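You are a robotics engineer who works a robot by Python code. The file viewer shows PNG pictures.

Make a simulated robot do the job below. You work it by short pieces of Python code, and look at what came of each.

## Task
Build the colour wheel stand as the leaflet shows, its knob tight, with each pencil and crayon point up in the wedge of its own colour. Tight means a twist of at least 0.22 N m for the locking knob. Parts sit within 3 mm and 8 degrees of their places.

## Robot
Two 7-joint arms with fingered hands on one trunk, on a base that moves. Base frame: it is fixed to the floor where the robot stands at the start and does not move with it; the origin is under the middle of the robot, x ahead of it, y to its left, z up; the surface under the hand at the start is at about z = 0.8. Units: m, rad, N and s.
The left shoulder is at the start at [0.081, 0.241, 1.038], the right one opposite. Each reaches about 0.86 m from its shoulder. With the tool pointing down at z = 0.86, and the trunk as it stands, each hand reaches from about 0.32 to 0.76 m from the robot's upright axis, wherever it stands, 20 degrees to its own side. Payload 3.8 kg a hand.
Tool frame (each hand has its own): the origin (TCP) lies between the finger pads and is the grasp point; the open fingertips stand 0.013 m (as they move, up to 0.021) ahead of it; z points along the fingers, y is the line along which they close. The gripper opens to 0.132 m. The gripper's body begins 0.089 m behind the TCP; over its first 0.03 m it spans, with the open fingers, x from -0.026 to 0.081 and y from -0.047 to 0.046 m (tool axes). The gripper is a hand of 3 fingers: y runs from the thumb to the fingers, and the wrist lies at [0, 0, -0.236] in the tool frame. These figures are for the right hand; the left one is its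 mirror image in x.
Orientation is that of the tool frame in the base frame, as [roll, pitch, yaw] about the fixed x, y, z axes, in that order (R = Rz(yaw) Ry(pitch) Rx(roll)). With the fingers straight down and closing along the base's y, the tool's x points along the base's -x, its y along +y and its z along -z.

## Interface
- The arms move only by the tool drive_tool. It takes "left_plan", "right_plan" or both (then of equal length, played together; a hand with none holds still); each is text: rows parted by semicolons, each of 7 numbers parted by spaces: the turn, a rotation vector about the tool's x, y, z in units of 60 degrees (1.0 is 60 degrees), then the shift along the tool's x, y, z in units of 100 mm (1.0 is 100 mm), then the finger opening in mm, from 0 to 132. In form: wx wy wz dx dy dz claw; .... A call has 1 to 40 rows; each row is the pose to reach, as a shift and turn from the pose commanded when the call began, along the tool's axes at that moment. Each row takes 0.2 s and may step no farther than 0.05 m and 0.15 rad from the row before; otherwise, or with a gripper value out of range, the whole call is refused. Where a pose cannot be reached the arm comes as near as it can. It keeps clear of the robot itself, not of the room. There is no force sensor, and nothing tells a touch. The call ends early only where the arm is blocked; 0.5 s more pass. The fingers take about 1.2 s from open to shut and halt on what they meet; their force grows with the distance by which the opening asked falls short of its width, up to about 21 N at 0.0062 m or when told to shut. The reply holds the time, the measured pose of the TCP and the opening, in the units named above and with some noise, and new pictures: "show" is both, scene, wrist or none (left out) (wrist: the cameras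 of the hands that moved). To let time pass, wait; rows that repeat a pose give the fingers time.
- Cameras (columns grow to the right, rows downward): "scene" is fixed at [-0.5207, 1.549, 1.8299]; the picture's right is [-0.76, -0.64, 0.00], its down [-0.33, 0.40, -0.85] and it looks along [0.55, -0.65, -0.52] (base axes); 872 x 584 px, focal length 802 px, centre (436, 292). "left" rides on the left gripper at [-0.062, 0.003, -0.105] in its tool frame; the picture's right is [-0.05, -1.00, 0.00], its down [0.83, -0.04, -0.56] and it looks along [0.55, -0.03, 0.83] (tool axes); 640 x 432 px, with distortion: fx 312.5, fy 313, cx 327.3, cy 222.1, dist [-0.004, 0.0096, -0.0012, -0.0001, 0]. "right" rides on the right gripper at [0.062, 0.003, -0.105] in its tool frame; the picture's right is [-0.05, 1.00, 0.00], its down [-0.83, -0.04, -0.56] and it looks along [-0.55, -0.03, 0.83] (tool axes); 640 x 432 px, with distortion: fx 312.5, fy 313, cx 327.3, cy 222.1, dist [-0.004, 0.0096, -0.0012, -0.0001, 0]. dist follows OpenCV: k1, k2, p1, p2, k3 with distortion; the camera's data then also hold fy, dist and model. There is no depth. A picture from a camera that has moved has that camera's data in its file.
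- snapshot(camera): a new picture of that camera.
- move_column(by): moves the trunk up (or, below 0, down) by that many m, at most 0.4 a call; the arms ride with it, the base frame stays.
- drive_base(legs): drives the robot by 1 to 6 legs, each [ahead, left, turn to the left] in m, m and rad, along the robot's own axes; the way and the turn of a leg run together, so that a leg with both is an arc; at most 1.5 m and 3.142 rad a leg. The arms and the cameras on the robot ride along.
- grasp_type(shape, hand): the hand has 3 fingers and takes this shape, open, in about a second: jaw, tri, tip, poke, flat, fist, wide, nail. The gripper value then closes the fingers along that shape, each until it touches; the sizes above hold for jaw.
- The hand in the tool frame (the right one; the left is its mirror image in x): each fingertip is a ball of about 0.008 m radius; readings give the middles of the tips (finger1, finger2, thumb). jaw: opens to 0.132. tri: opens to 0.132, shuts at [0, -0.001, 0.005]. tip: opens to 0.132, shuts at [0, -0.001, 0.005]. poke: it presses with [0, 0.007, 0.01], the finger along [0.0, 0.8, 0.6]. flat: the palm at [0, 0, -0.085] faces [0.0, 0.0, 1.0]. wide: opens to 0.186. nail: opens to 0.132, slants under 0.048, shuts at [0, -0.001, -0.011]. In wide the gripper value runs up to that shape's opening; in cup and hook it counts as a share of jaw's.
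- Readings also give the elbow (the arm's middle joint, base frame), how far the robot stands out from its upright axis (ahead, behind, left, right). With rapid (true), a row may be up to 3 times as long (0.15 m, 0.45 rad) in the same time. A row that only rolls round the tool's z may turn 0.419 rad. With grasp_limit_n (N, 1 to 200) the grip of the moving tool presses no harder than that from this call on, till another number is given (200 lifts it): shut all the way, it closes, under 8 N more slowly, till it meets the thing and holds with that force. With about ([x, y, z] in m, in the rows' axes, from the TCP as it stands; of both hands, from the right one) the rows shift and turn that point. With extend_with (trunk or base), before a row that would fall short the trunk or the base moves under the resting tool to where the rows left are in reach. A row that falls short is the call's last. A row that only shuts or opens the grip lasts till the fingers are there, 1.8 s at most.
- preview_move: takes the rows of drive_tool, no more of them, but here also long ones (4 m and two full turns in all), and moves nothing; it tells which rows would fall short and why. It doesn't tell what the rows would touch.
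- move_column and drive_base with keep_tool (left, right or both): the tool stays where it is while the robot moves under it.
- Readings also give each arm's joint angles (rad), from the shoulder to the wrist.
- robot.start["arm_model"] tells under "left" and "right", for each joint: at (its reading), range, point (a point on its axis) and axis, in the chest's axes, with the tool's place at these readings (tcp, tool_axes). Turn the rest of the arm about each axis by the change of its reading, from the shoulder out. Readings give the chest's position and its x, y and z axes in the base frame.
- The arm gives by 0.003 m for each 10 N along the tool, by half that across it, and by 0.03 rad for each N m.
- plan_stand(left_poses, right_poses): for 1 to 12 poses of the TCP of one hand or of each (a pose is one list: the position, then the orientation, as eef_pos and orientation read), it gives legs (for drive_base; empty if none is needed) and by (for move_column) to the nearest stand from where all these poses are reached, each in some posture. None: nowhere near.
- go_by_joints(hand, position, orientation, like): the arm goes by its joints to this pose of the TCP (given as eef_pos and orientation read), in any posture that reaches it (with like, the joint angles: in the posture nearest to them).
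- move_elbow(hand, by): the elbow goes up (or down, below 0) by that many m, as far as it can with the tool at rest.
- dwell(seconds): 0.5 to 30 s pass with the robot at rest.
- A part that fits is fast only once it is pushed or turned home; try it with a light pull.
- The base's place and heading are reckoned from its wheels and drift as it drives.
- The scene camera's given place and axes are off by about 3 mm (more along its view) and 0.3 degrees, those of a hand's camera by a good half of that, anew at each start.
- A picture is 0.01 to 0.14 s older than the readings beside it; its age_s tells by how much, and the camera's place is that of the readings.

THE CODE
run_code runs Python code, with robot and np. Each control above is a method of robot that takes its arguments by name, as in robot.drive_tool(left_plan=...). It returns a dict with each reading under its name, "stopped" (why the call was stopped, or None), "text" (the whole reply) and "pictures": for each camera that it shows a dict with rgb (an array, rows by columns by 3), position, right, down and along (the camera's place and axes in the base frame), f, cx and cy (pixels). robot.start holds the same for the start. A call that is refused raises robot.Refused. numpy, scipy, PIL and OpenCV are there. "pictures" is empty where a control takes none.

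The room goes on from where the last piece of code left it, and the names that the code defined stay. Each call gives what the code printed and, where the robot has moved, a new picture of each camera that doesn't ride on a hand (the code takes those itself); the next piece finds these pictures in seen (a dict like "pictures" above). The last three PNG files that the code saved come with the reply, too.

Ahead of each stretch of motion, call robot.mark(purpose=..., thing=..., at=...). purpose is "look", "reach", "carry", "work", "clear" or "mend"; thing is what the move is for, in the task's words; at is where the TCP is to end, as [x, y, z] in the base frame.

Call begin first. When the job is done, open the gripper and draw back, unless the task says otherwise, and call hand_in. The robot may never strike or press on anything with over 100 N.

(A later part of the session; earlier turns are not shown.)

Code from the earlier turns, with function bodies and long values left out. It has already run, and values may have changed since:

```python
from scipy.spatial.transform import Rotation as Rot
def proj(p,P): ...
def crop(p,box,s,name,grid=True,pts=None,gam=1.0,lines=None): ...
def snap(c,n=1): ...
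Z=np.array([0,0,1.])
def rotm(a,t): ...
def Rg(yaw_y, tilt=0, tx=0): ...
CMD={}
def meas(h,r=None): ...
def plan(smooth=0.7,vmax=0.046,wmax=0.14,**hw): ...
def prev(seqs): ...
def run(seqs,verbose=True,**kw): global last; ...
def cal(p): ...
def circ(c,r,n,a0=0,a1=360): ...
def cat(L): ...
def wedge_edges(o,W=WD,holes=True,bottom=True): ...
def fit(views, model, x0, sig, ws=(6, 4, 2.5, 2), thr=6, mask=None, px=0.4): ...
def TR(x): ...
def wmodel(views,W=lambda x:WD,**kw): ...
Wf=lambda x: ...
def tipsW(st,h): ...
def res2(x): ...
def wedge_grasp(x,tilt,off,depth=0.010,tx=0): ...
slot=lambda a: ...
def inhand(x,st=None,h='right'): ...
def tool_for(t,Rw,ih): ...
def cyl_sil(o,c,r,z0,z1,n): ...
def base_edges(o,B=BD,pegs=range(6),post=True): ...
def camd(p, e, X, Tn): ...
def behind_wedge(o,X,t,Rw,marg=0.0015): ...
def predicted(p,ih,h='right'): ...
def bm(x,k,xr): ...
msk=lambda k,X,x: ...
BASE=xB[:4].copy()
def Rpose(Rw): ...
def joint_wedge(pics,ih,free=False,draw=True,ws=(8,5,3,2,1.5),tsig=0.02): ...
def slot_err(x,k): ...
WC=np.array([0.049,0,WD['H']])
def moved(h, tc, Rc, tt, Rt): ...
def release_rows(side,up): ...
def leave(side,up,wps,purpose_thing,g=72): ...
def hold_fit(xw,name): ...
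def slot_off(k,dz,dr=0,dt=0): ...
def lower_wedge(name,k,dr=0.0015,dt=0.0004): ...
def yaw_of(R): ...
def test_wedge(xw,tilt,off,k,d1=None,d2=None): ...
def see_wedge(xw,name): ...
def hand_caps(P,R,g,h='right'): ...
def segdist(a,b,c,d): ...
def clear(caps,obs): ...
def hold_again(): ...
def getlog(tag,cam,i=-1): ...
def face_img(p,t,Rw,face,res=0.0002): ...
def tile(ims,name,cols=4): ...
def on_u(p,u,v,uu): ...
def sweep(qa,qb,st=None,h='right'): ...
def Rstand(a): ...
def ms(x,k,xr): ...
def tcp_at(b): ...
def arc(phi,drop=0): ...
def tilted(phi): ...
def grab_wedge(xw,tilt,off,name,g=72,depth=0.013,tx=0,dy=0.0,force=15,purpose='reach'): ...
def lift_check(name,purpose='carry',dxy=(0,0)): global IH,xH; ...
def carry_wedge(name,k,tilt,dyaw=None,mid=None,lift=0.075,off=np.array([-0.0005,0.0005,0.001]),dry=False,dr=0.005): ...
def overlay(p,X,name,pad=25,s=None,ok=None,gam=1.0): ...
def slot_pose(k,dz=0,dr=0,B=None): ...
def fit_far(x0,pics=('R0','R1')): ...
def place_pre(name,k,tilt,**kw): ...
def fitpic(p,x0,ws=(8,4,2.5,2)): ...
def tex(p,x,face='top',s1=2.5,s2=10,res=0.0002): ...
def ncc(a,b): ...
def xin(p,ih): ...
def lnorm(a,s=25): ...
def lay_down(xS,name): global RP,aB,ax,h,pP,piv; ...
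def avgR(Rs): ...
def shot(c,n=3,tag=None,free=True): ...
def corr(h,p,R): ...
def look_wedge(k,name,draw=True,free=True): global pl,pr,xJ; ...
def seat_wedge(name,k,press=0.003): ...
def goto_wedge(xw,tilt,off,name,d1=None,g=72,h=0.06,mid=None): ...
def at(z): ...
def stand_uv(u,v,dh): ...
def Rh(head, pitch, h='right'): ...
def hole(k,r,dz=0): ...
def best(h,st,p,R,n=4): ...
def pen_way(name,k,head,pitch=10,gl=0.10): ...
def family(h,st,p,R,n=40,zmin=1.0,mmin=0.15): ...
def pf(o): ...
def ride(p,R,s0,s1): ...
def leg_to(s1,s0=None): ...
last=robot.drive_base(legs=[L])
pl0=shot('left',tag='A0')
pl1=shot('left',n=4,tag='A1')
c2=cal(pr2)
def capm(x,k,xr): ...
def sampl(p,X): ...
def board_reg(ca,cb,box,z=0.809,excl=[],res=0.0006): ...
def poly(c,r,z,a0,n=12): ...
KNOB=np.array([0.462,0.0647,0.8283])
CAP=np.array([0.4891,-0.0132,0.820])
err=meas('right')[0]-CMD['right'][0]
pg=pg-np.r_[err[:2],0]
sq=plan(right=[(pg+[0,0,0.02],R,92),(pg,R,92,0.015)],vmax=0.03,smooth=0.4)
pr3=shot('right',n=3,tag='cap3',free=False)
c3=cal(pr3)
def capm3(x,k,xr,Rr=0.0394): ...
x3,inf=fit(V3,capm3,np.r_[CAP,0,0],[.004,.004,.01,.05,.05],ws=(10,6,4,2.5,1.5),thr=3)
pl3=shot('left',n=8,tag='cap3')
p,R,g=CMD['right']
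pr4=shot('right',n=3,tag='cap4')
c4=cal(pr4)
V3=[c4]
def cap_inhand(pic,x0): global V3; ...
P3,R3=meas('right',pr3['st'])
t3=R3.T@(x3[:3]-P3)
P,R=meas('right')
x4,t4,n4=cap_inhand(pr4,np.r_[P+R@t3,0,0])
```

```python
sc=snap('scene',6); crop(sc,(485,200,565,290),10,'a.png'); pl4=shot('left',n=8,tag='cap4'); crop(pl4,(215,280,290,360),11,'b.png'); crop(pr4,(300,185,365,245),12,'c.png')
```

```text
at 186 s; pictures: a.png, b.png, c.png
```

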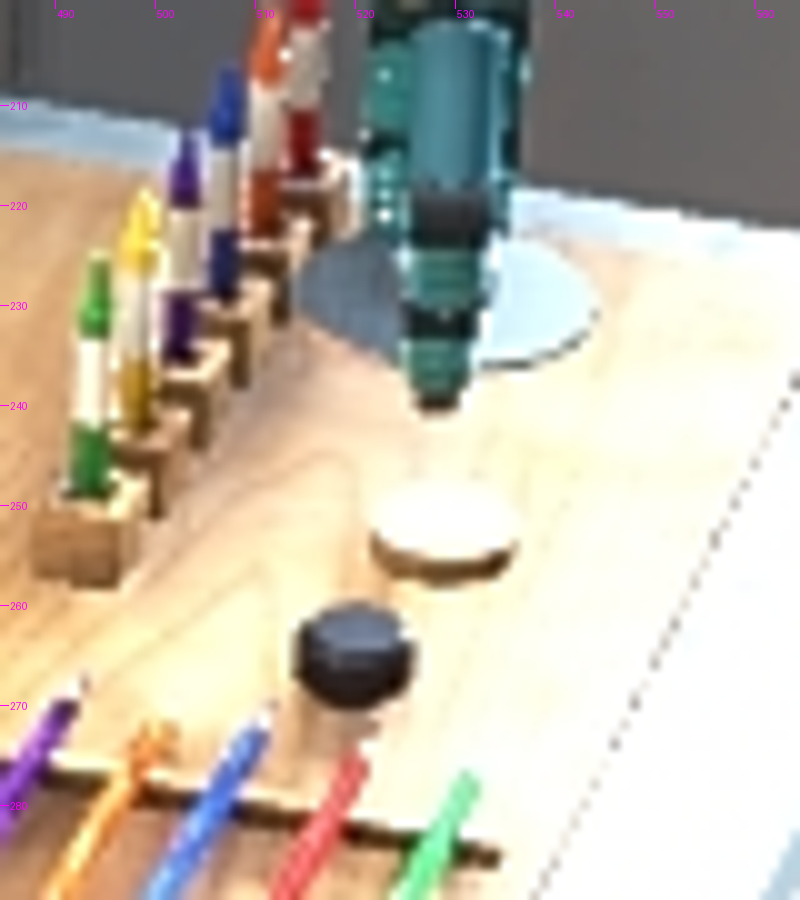

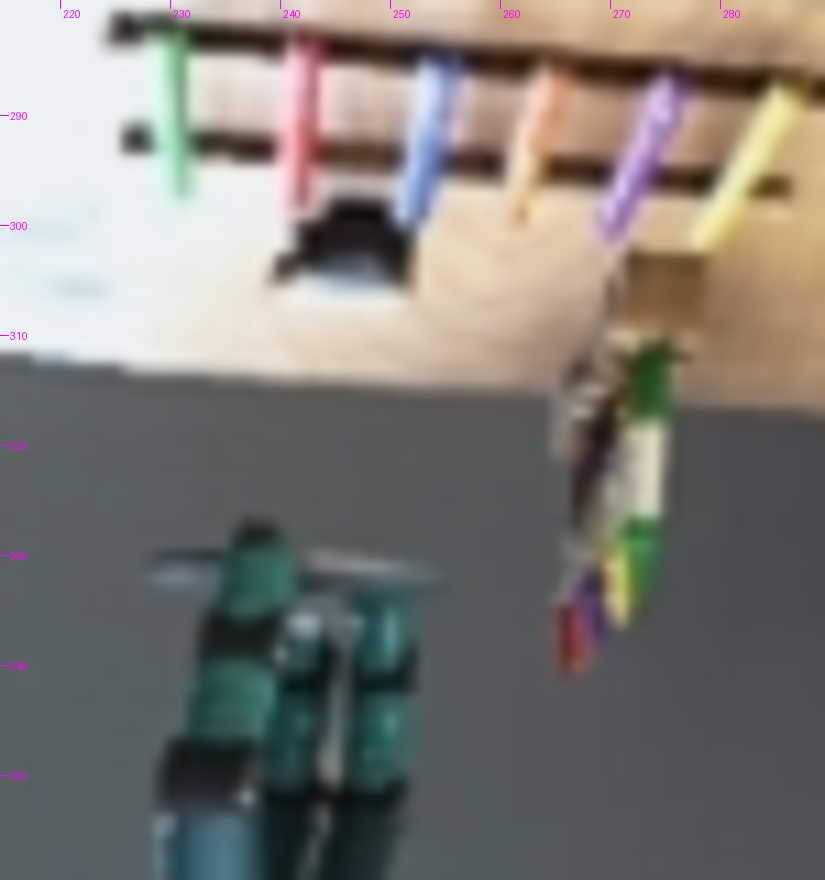

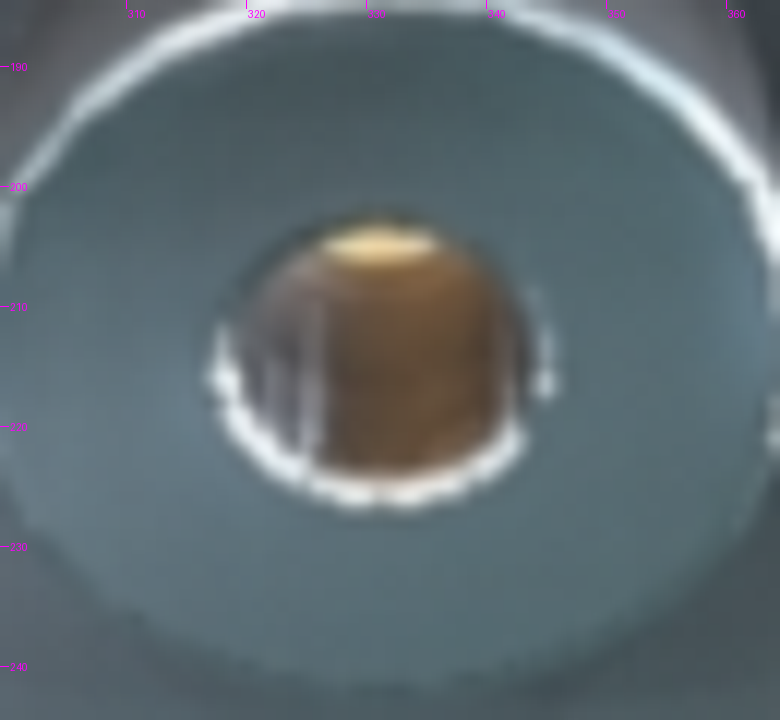

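```python
def stand_edges(o,B,post=True,capR=0):
    # edges of the built wheel in its own frame, visible from o (world)
    B0=np.array([0,0,0,0.]); Rb=rotm(Z,B[3]); ob=Rb.T@(o-B[:3])
    Xb,Tb=base_edges(ob,pegs=[],post=post); keep=np.ones(len(Xb),bool)
    for j in range(6): keep&=~behind_wedge(ob,Xb,*slot_pose(j,B=B0),0.002)
    Xb,Tb=Xb[keep],Tb[keep]
    for j in range(6):
        tj,Rj=slot_pose(j,B=B0); Xj,Tj=wedge_edges(Rj.T@(ob-tj)+WC); Xj=(Xj-WC)@Rj.T+tj; Tj=Tj@Rj.T; kp=np.ones(len(Xj),bool)
        for i in range(6):
            if i!=j: kp&=~behind_wedge(ob,Xj,*slot_pose(i,B=B0),0.0015)
        Xb=np.vstack([Xb,Xj[kp]]);Tb=np.vstack([Tb,Tj[kp]])
    if capR:
        k=~behind_disc(ob,Xb,np.array([0,0,0.0385]),capR+0.0015); Xb,Tb=Xb[k],Tb[k]
    return Xb,Tb
def behind_disc(o,X,c,r):
    s=(c[2]-o[2])/(X[:,2]-o[2]); Q=o+(X-o)*s[:,None]; return (s>0)&(s<1.02)&(np.linalg.norm(Q[:,:2]-c[:2],axis=1)<r)
def stand_fit(pics,B0=None,post=True,capR=0,mask=None,ws=(10,6,4,2.5,1.5),sig=(.006,.006,.003,.02),csig=(.0005,.002),draw=True):
    B0=np.array(BASE if B0 is None else B0); views=[cal(p) for p in pics]; nv=len(views); E=[stand_edges(v['position'],B0,post,capR) for v in views]
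    def m(x,k,xr):
        Rb=rotm(Z,x[3]); return camd(views[k],x[4+6*k:10+6*k],E[k][0]@Rb.T+x[:3],E[k][1]@Rb.T)
    x,inf=fit(views,m,np.r_[B0,np.zeros(6*nv)],np.r_[sig,([csig[0]]*3+[csig[1]]*3)*nv],ws=ws,thr=2.5,mask=mask)
    if draw:
        for k in range(nv): overlay(views[k],m(x,k,x)[0],'abc'[k]+'.png',ok=inf['M'][k][2],pad=8,gam=0.8)
    print('stand',x[:3],'yaw %.2f'%np.degrees(x[3]),inf['n'],inf['rms'],inf['med'],'cam',x[4:].reshape(-1,6)); return x[:4]
BL=stand_fit([pl4]); BL0=stand_fit([pl1],BL,draw=False); BL00=stand_fit([pl0],BL,draw=False)
```

```text
stand [0.3004 0.6812 0.8158] yaw 3.61 571 0.47 0.25 cam [[-0.     -0.      0.     -0.0005 -0.0005 -0.0054]]
stand [0.3005 0.681  0.8159] yaw 3.76 570 0.47 0.26 cam [[-0.      0.      0.     -0.     -0.0003 -0.0045]]
stand [0.3002 0.6818 0.8132] yaw 3.57 404 0.68 0.36 cam [[ 0.     -0.      0.     -0.008  -0.0004 -0.0052]]
at 186 s; pictures: a.png
```

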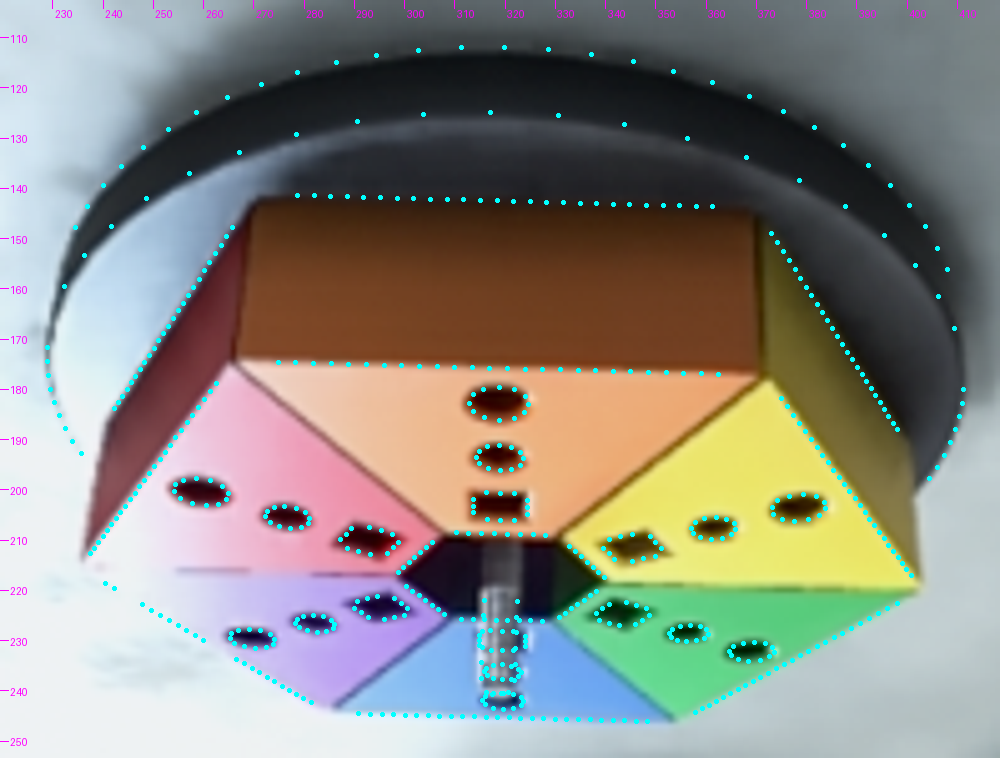

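```python
BASE=np.array([0.3002,0.6815,0.8175,np.radians(3.8)])
Rp=Rg(350); hov=np.r_[BASE[:2],0.902]-np.r_[(Rp@t4)[:2],0]
sq=plan(right=[(np.array([0.42,0.33,0.935]),Rg(322),0),(hov+[0.012,-0.04,0.028],Rp,0),(hov,Rp,0,0.02)],vmax=0.033,smooth=0.8)
prev(sq)
robot.mark(purpose='carry',thing='cap',at=list(hov))
run(sq)
pr5=shot('right',n=4,tag='cap5'); pl5=shot('left',n=4,tag='cap5')
P,R=meas('right'); x5,t5,n5=cap_inhand(pr5,np.r_[P+R@t4,0,0]); crop(pr5,(0,0,640,432),1.5,'a.png'); crop(pl5,(230,150,410,330),5.5,'b.png')
```

```text
rows 26 | every row is in reach
right fingertips at the last pose, as now bent (base frame): [[0.341, 0.688, 0.897], [0.339, 0.664, 0.897], [0.257, 0.69, 0.898]]
right t=191.5 pos [0.3005 0.6819 0.9005] err mm [ 0.4 -0.3 -1.5] rot deg [ 0.19  0.41 -0.07] grip 0.0658 q [141.   6. -88.  57. -66.  85. -79.]
cap in hand [-0.0002  0.0003  0.0026] axis [-0.0183 -0.0072 -0.9998] 122 0.62
at 191 s; pictures: scene, a.png, b.png
```

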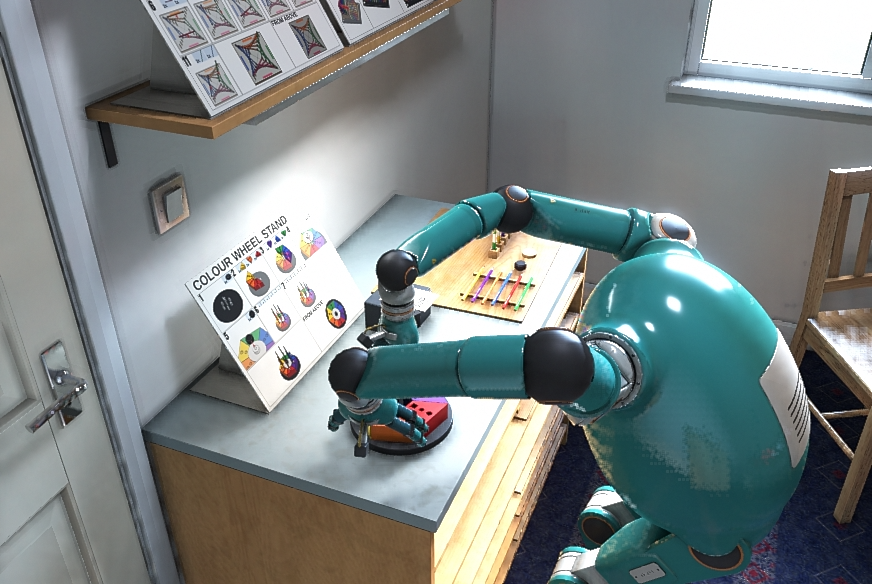

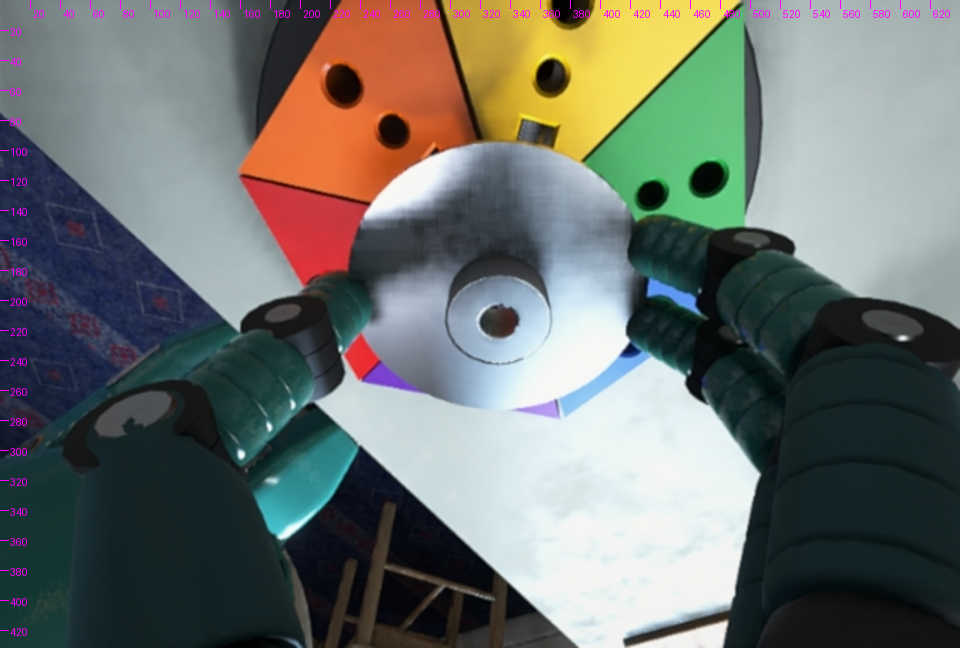

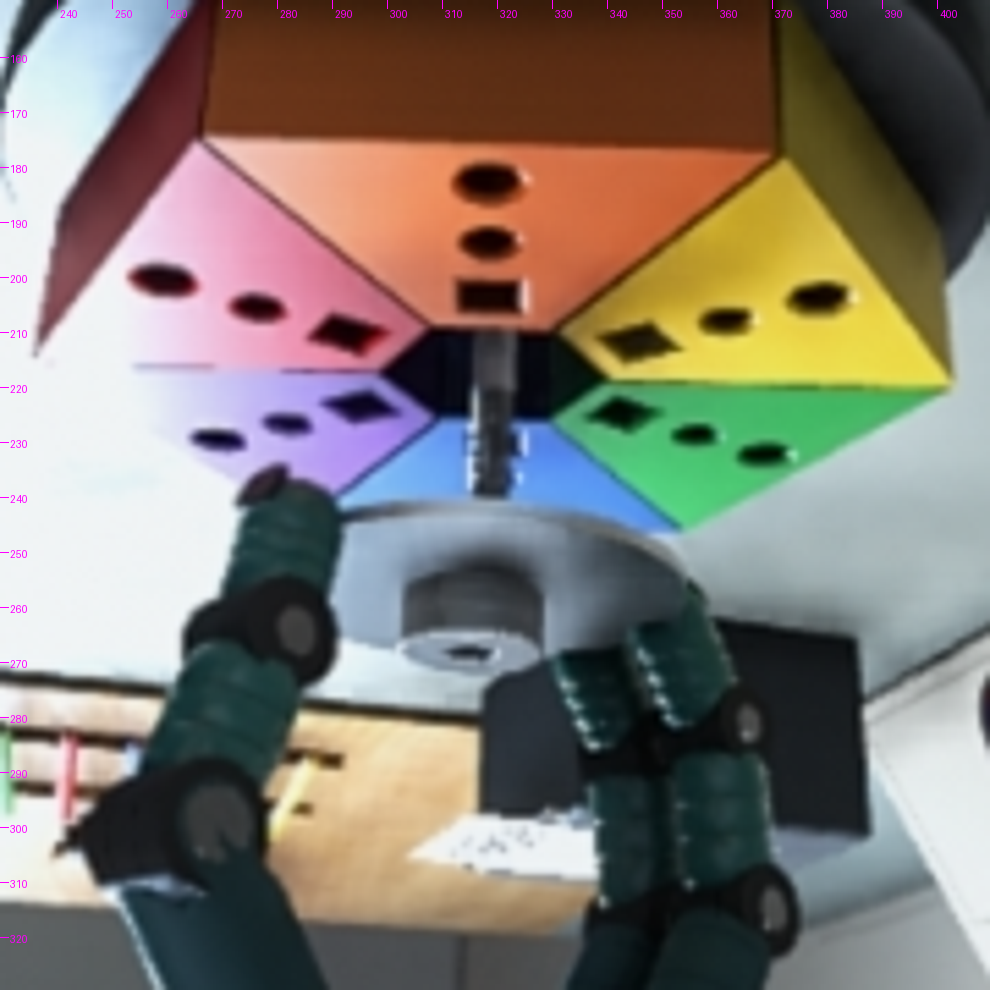

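```python
def joint_cap(pics,x0,ws=(6,4,2.5,1.5)):
    views=[cal(p) for p in pics]; nv=len(views); E=[]
    Rb=rotm(Z,BASE[3])
    for v in views:
        X,Tn=stand_edges(v['position'],BASE); X=X@Rb.T+BASE[:3]; Tn=Tn@Rb.T
        k=~behind_disc(v['position'],X,x0[:3],0.042)&~behind_disc(v['position'],X,x0[:3]+[0,0,0.011],0.015); E.append((X[k],Tn[k]))
    def m(x,k,xr):
        R_=Rot.from_rotvec([x[3],x[4],0]).as_matrix(); s=1+x[5]; o=views[k]['position']-xr[:3]; a=np.degrees(np.arctan2(o[1],o[0]))
        L=[circ([0,0,x[6]],0.0129*s,40),circ([0,0,x[6]],0.0045*s,16),circ([0,0,-0.001],0.0394*s,40,a-80,a+80)]
        if pics[k]['cam']=='right': L.append(circ([0,0,0.0],0.0394*s,40,a+100,a+260))
        else: L+=cyl_sil(o,np.zeros(3),0.0129*s,0.002,0.009,6)[0]+[circ([0,0,0],0.0394*s,8,a+100,a+150),circ([0,0,0],0.0394*s,8,a+210,a+260)]
        X,Tn=cat(L); return camd(views[k],x[7+6*k:13+6*k],np.vstack([E[k][0],X@R_.T+x[:3]]),np.vstack([E[k][1],Tn@R_.T]))
    x,inf=fit(views,m,np.r_[x0,0,0.0101,np.zeros(6*nv)],np.r_[.004,.004,.004,.02,.02,.02,.002,([.0015]*3+[.004]*3)*nv],ws=ws,thr=2.5)
    for k in range(nv): overlay(views[k],m(x,k,x)[0],'abc'[k]+'.png',ok=inf['M'][k][2],pad=8,gam=0.8)
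    print('cap-post mm',((x[:3]-BASE[:3])*1000).round(2),'tilt',np.degrees(x[3:5]).round(2),'scale',x[5],'boss',x[6],inf['n'],inf['rms'],inf['med'],'\n',x[7:].reshape(-1,6)); return x
xj=joint_cap([pr5,pl5],x5)
```

```text
cap-post mm [-3.14  0.96 83.09] tilt [1.32 0.11] scale -0.014714274531624015 boss 0.010246201292207656 880 0.51 0.25 
 [[ 0.0026 -0.0014 -0.0005 -0.0048  0.0053  0.0041]
 [ 0.0006 -0.0009  0.001   0.0008 -0.0024 -0.0045]]
at 191 s; pictures: a.png, b.png
```

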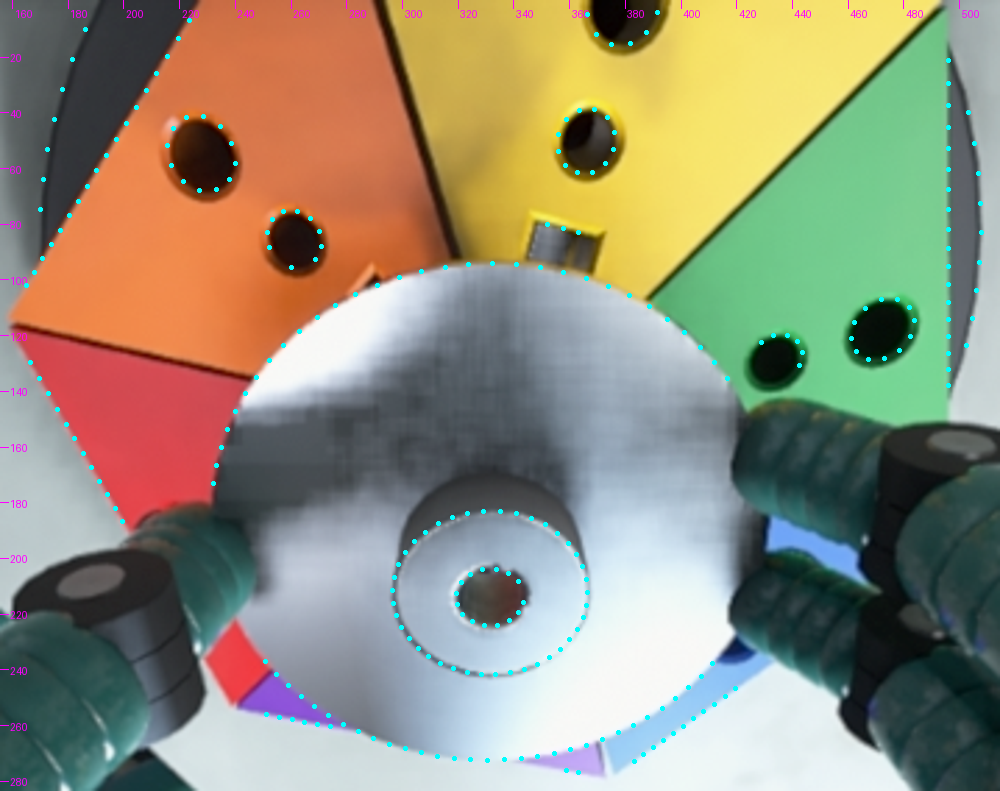

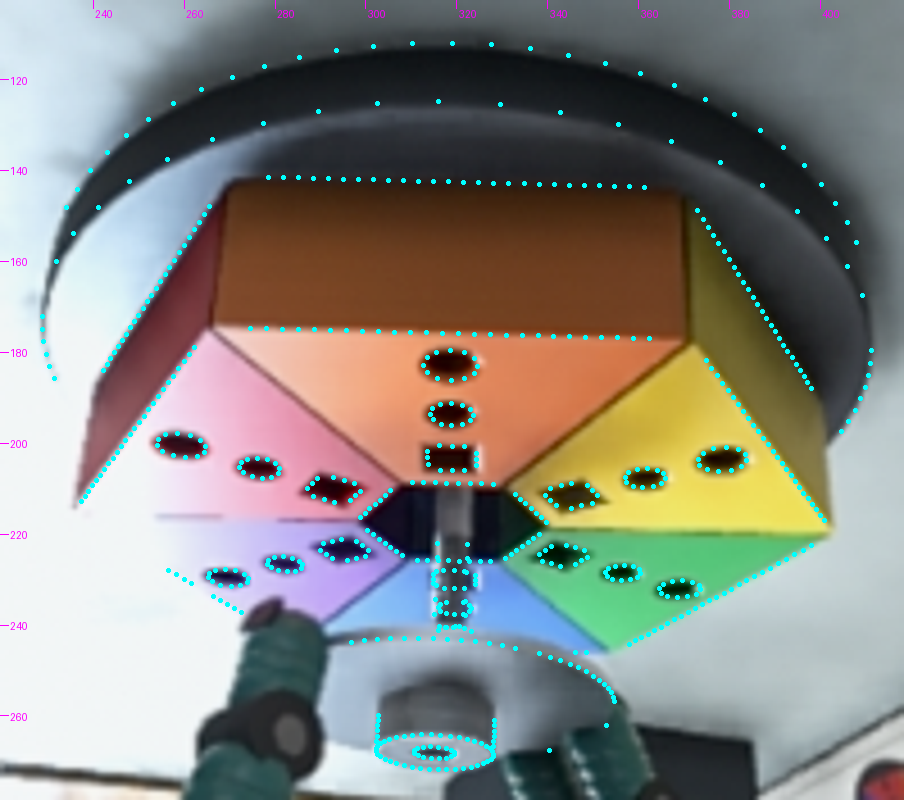

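```python
xj=joint_cap([pr5,pl5],xj[:5],ws=(10,7,4,2.5,1.5))
p,R,g=CMD['right']; dv=np.r_[BASE[:2]-xj[:2],(BASE[2]+0.0615+0.0055)-xj[2]]; print(dv)
robot.mark(purpose='carry',thing='cap',at=list(p+dv))
run({'right':[(p+dv*[0.7,0.7,0.4],R,0),(p+dv*[1,1,0.8],R,0),(p+dv,R,0)]})
pr6=shot('right',n=4,tag='cap6'); pl6=shot('left',n=4,tag='cap6')
xj6=joint_cap([pr6,pl6],np.r_[xj[:3]+dv,xj[3:5]],ws=(10,7,4,2.5,1.5)); crop(pr6,(300,185,365,245),12,'c.png')
```

```text
cap-post mm [-3.13  0.44 81.27] tilt [0.11 0.33] scale -0.0053751814112053525 boss 0.01187589910237346 881 0.52 0.26 
 [[ 0.0024 -0.001  -0.0004 -0.003   0.0056  0.0052]
 [ 0.0009 -0.001   0.001   0.0004 -0.0031 -0.0048]]
[ 0.0031 -0.0004 -0.0143]
right t=192.4 pos [0.3037 0.6817 0.8885] err mm [ 0.5 -0.   0.8] rot deg [-0.07 -0.08 -0.19] grip 0.0658 q [140.   6. -89.  58. -67.  84. -79.]
cap-post mm [ 0.37  0.28 69.57] tilt [ 1.08 -0.28] scale -0.013835291241849233 boss 0.010209950251547258 841 0.48 0.24 
 [[ 0.0025 -0.0017 -0.0005 -0.0026  0.0027  0.0038]
 [ 0.0004 -0.0009  0.001   0.0008 -0.0015 -0.0043]]
at 192 s; pictures: scene, a.png, b.png, c.png
```

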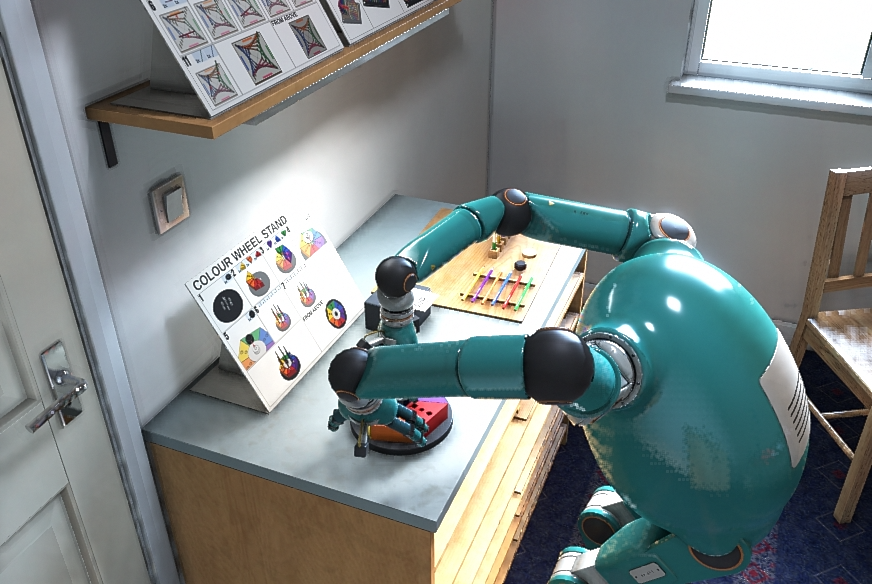

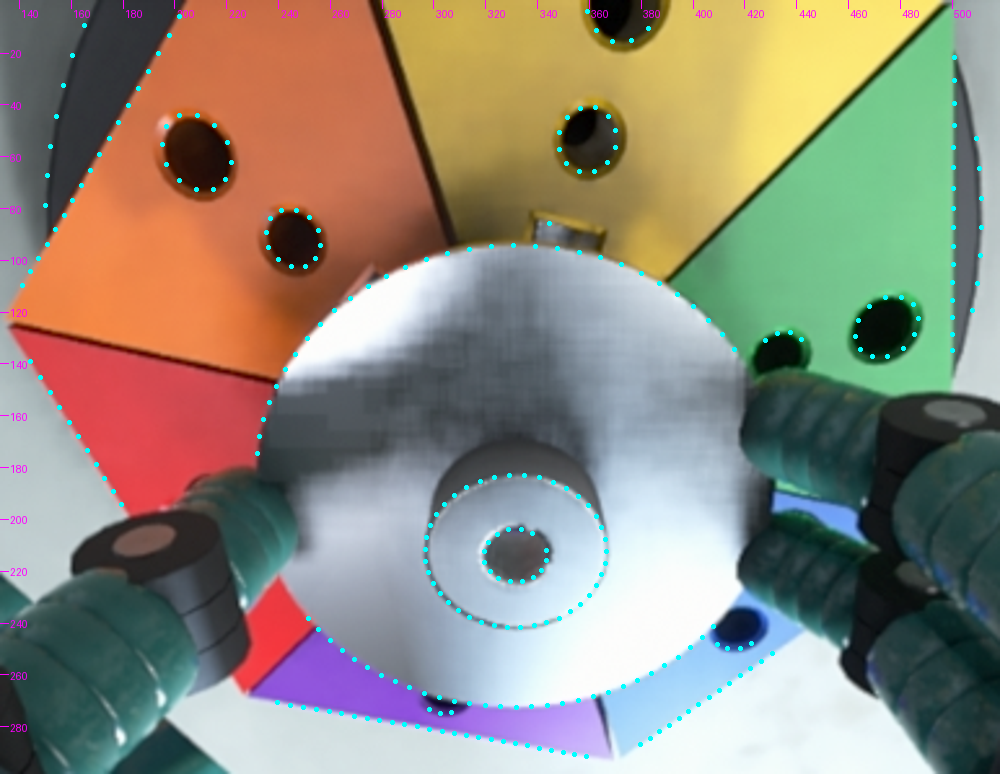

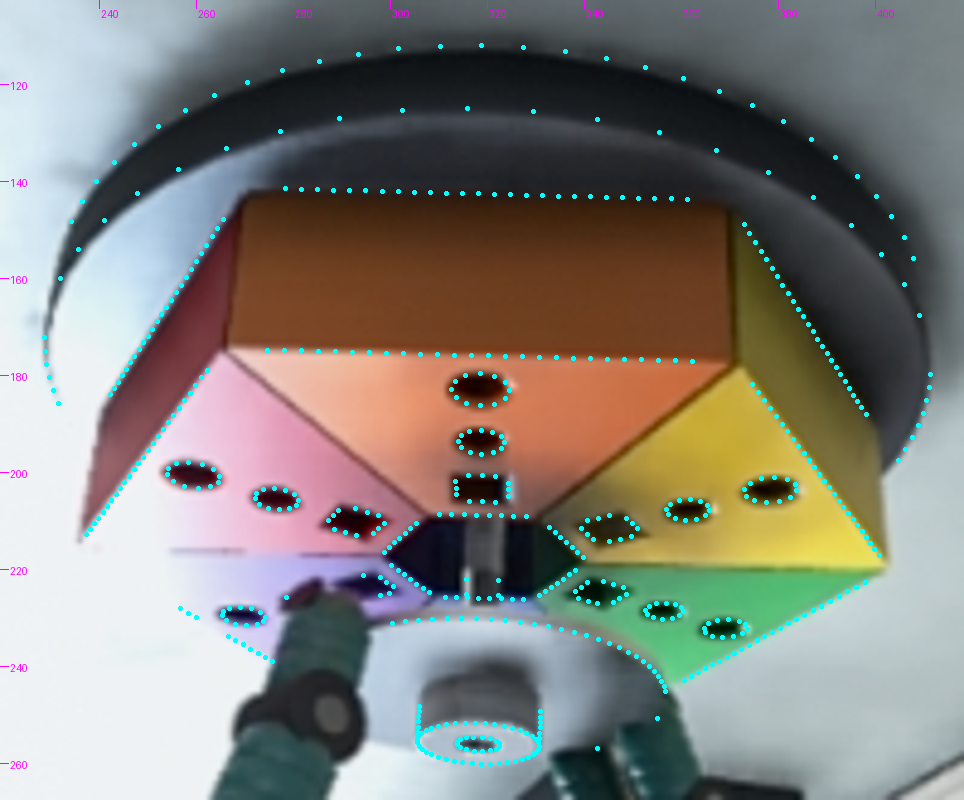

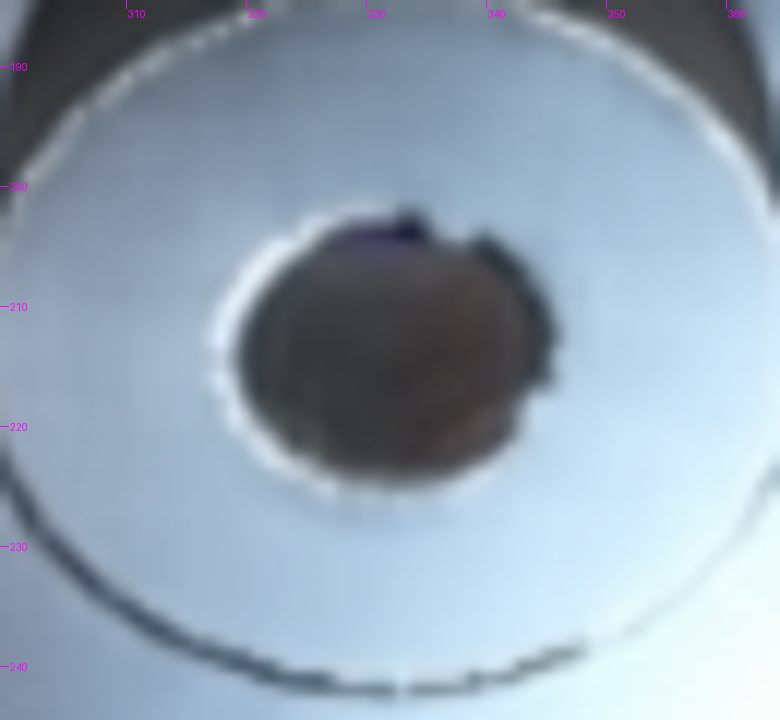

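```python
p,R,g=CMD['right']; p=p+[-0.0003,-0.0002,0]
robot.mark(purpose='carry',thing='cap',at=list(p-[0,0,0.021]))
run({'right':[(p-[0,0,z],R,0) for z in (0.004,0.007,0.010,0.013)]})
pr7=shot('right',n=3,tag='cap7',free=False); pl7=shot('left',n=3,tag='cap7')
xj7=joint_cap([pr7,pl7],np.r_[xj6[:3]-[0,0,0.013],xj6[3:5]],ws=(8,4,2.5,1.5)); crop(pr7,(300,185,365,245),12,'c.png'); print(last['right_fingertips'])
```

```text
right t=193.5 pos [0.3028 0.6827 0.8756] err mm [-0.1  1.2  0.9] rot deg [-0.01 -0.03 -0.19] grip 0.0658 q [139.   6. -89.  58. -67.  83. -78.]
cap-post mm [-0.66  0.23 56.85] tilt [ 1.11 -0.26] scale -0.012402559113875366 boss 0.01049957329823254 782 0.52 0.24 
 [[ 0.003  -0.0017 -0.0009 -0.003   0.001   0.0044]
 [ 0.     -0.0011  0.001   0.0003 -0.0003 -0.0048]]
[[0.0122, 0.0388, 0.005], [-0.012, 0.0406, 0.0051], [-0.0004, -0.0424, 0.0046]]
at 194 s; pictures: scene, a.png, b.png, c.png
```

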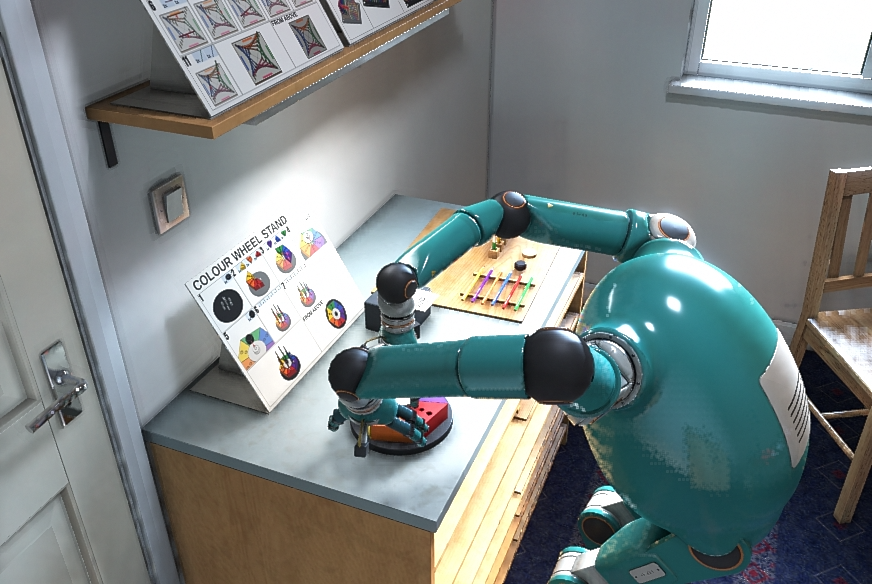

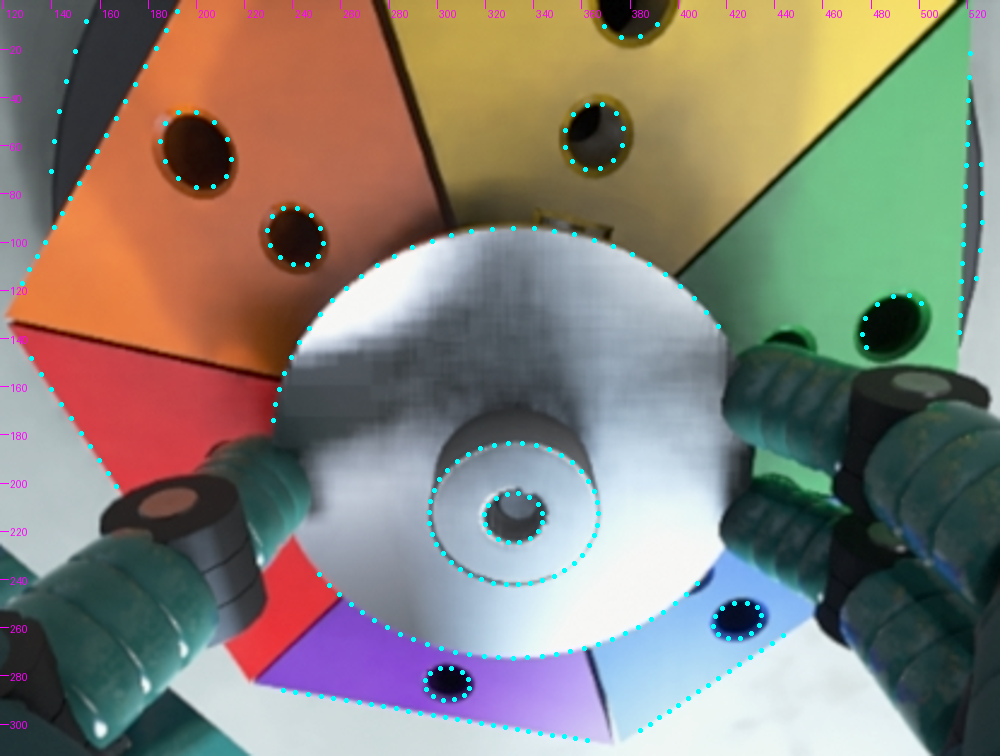

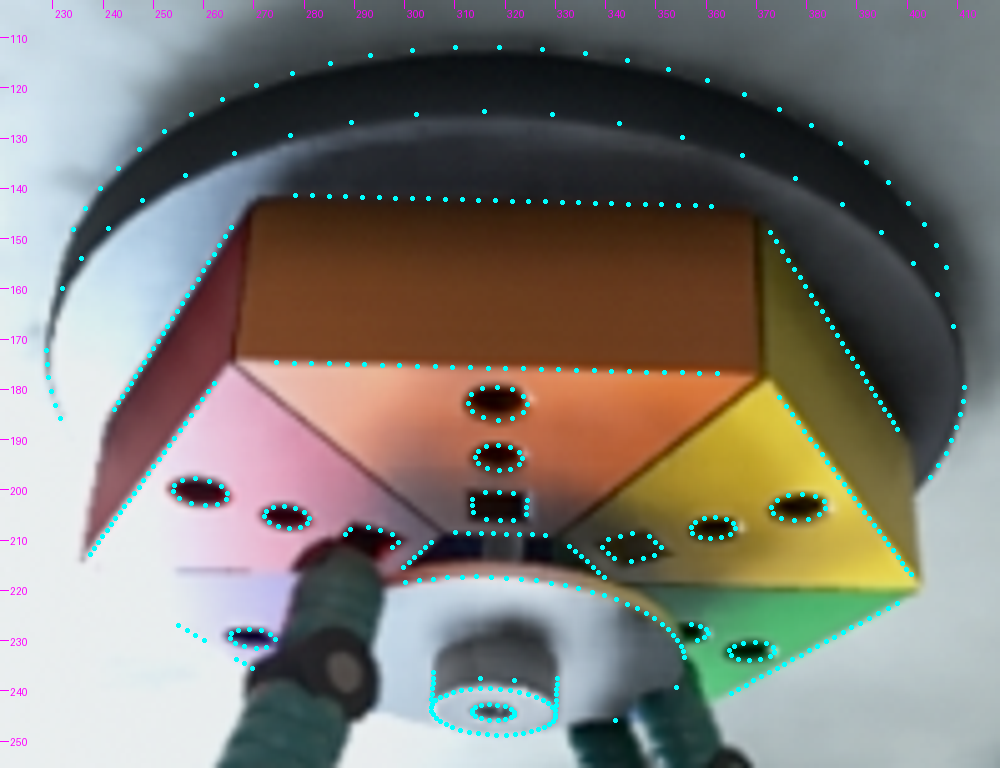

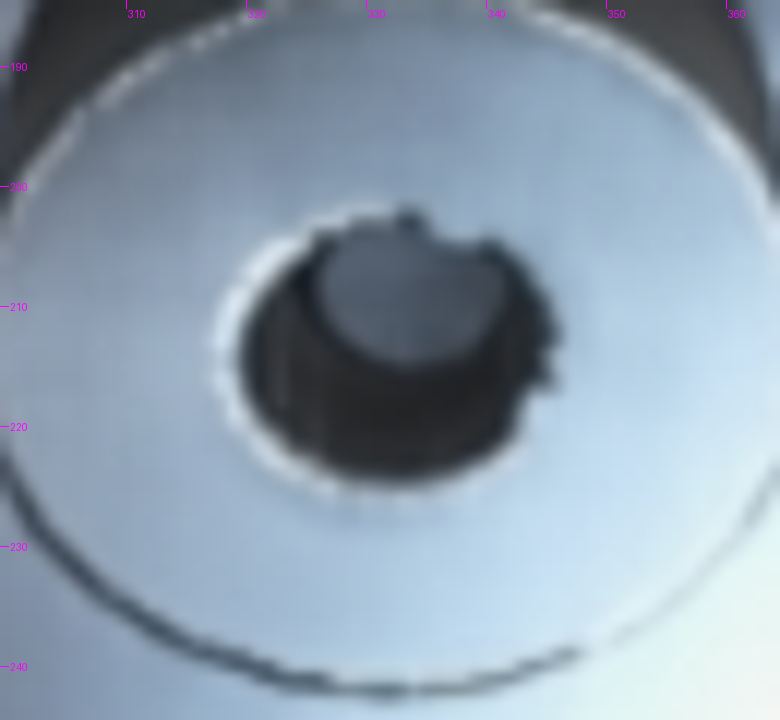

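```python
p,R,g=CMD['right']; p=p+[0.0003,0,0]
run({'right':[(p-[0,0,z],R,0) for z in (0.003,0.006,0.0085)]})
p=CMD['right'][0]
robot.mark(purpose='clear',thing='cap',at=list(p+[0,0,0.03]))
run({'right':[(p,R,90),(p+[0,0,0.008],R,92),(p+[0,0,0.025],R,92)]})
pr8=shot('right',n=3,tag='cap8'); pl8=shot('left',n=3,tag='cap8')
xj8=joint_cap([pr8,pl8],np.r_[BASE[:3]+[0,0,0.039],0,0],ws=(8,4,2.5,1.5)); crop(pl8,(270,180,370,260),10,'c.png')
```

```text
right t=194.5 pos [0.3034 0.6827 0.8667] err mm [0.2 1.2 0.5] rot deg [-0.14 -0.13 -0.3 ] grip 0.0656 q [140.   5. -92.  58. -66.  81. -78.]
right t=196.5 pos [0.3047 0.6833 0.8917] err mm [1.5 1.8 0.5] rot deg [-0.03 -0.15 -0.19] grip 0.0913 q [142.   6. -90.  57. -65.  84. -80.]
cap-post mm [ 0.07  0.03 39.98] tilt [ 0.85 -0.07] scale -0.012615955112633342 boss 0.010508193027399042 888 0.57 0.25 
 [[ 0.0024 -0.0011 -0.0004 -0.0016  0.0039  0.0039]
 [ 0.0011 -0.0013  0.001  -0.0005 -0.0033 -0.0055]]
at 197 s; pictures: scene, a.png, b.png, c.png
```

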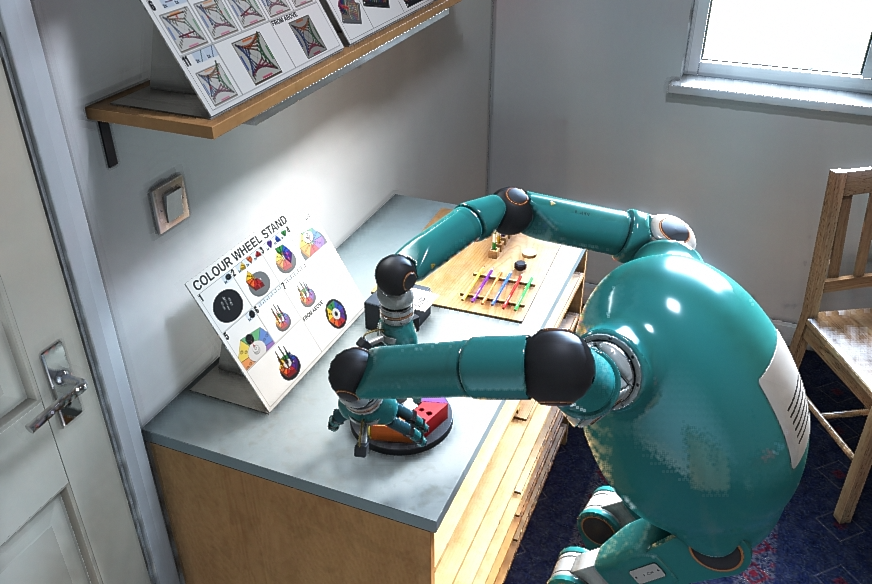

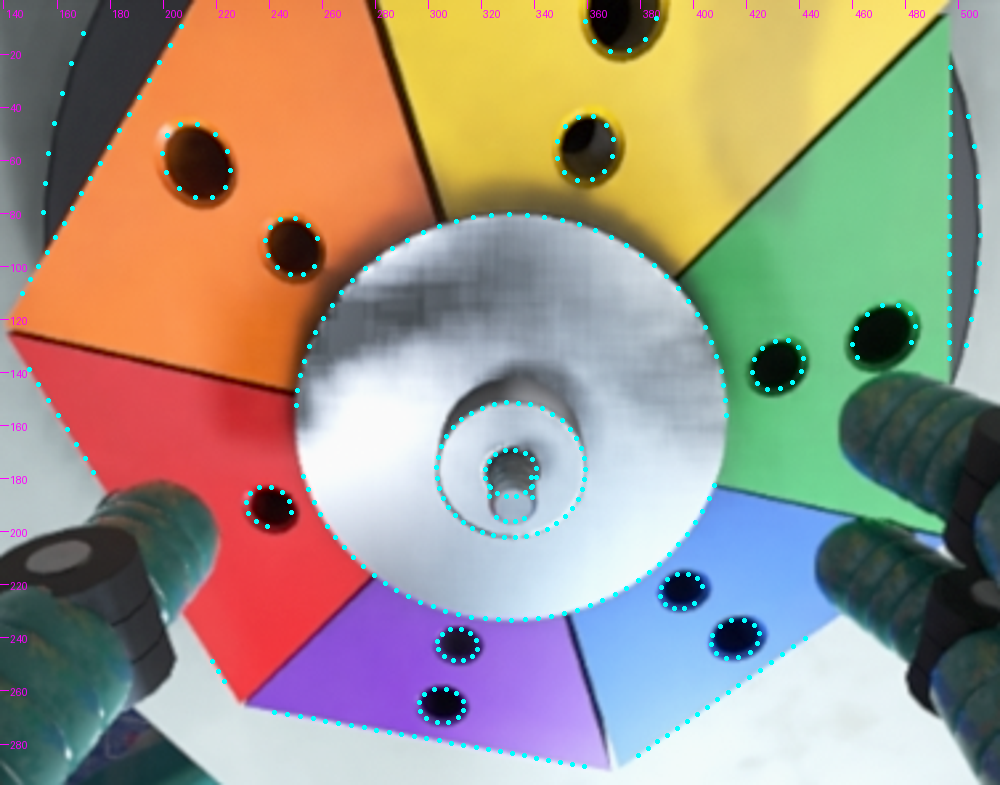

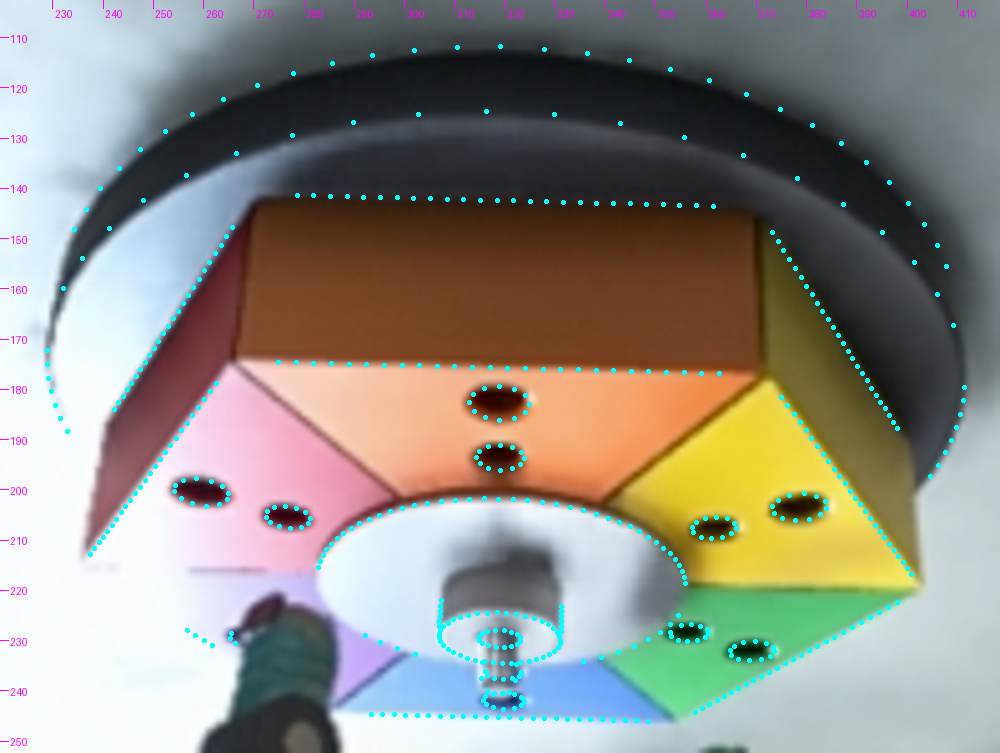

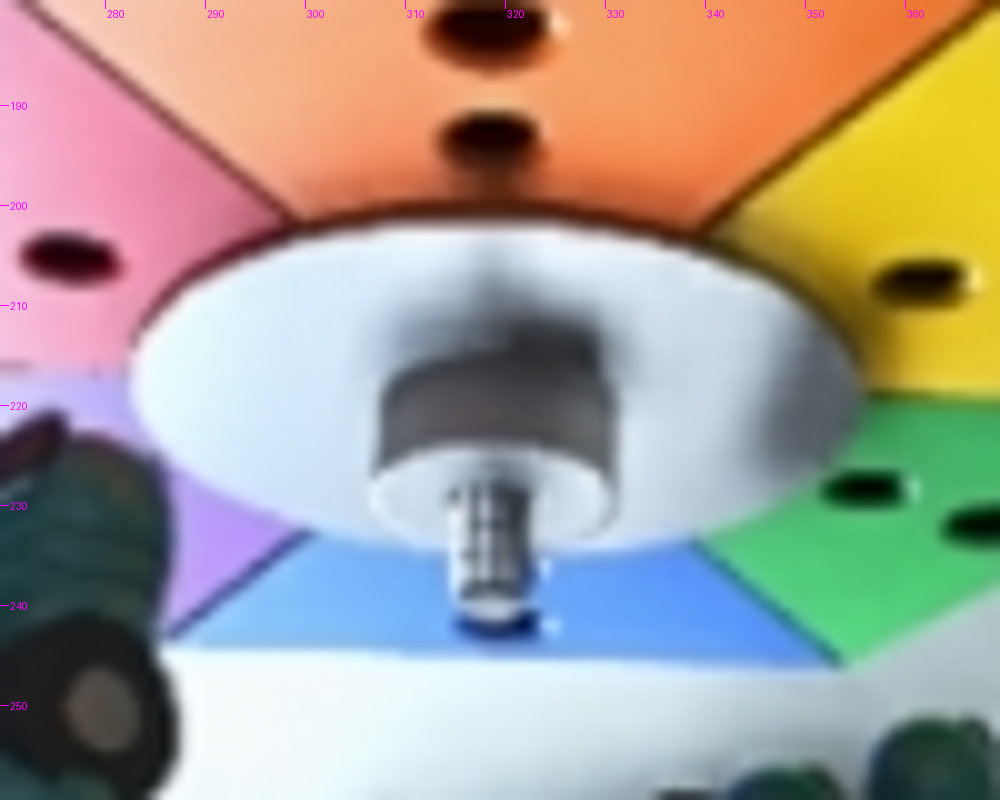

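```python
crop(pr3,(55,100,180,205),8,'a.png',gam=0.55)
# top face in view 3
c3=cal(pr3)
print(proj(c3,poly(KNOB,0.0128,KNOB[2],np.radians(11))).round(1))
crop(pr3,(55,100,180,205),8,'b.png',gam=0.55,pts=np.vstack([proj(c3,poly(KNOB,0.0128,KNOB[2],np.radians(11))),proj(c3,poly(KNOB,0.0157,KNOB[2]-0.004,np.radians(11))),proj(c3,poly(KNOB,0.0157,KNOB[2]-0.011,np.radians(11)))[8:]]))
```

```text
[[106.5 129.7]
 [ 85.2 127.4]
 [ 70.3 135.5]
 [ 66.  151.1]
 [ 72.9 169.2]
 [ 88.1 184.8]
 [107.2 194.4]
 [125.8 196.1]
 [139.7 189.7]
 [145.6 176.3]
 [141.4 158.7]
 [127.2 141.5]]
at 197 s; pictures: a.png, b.png
```

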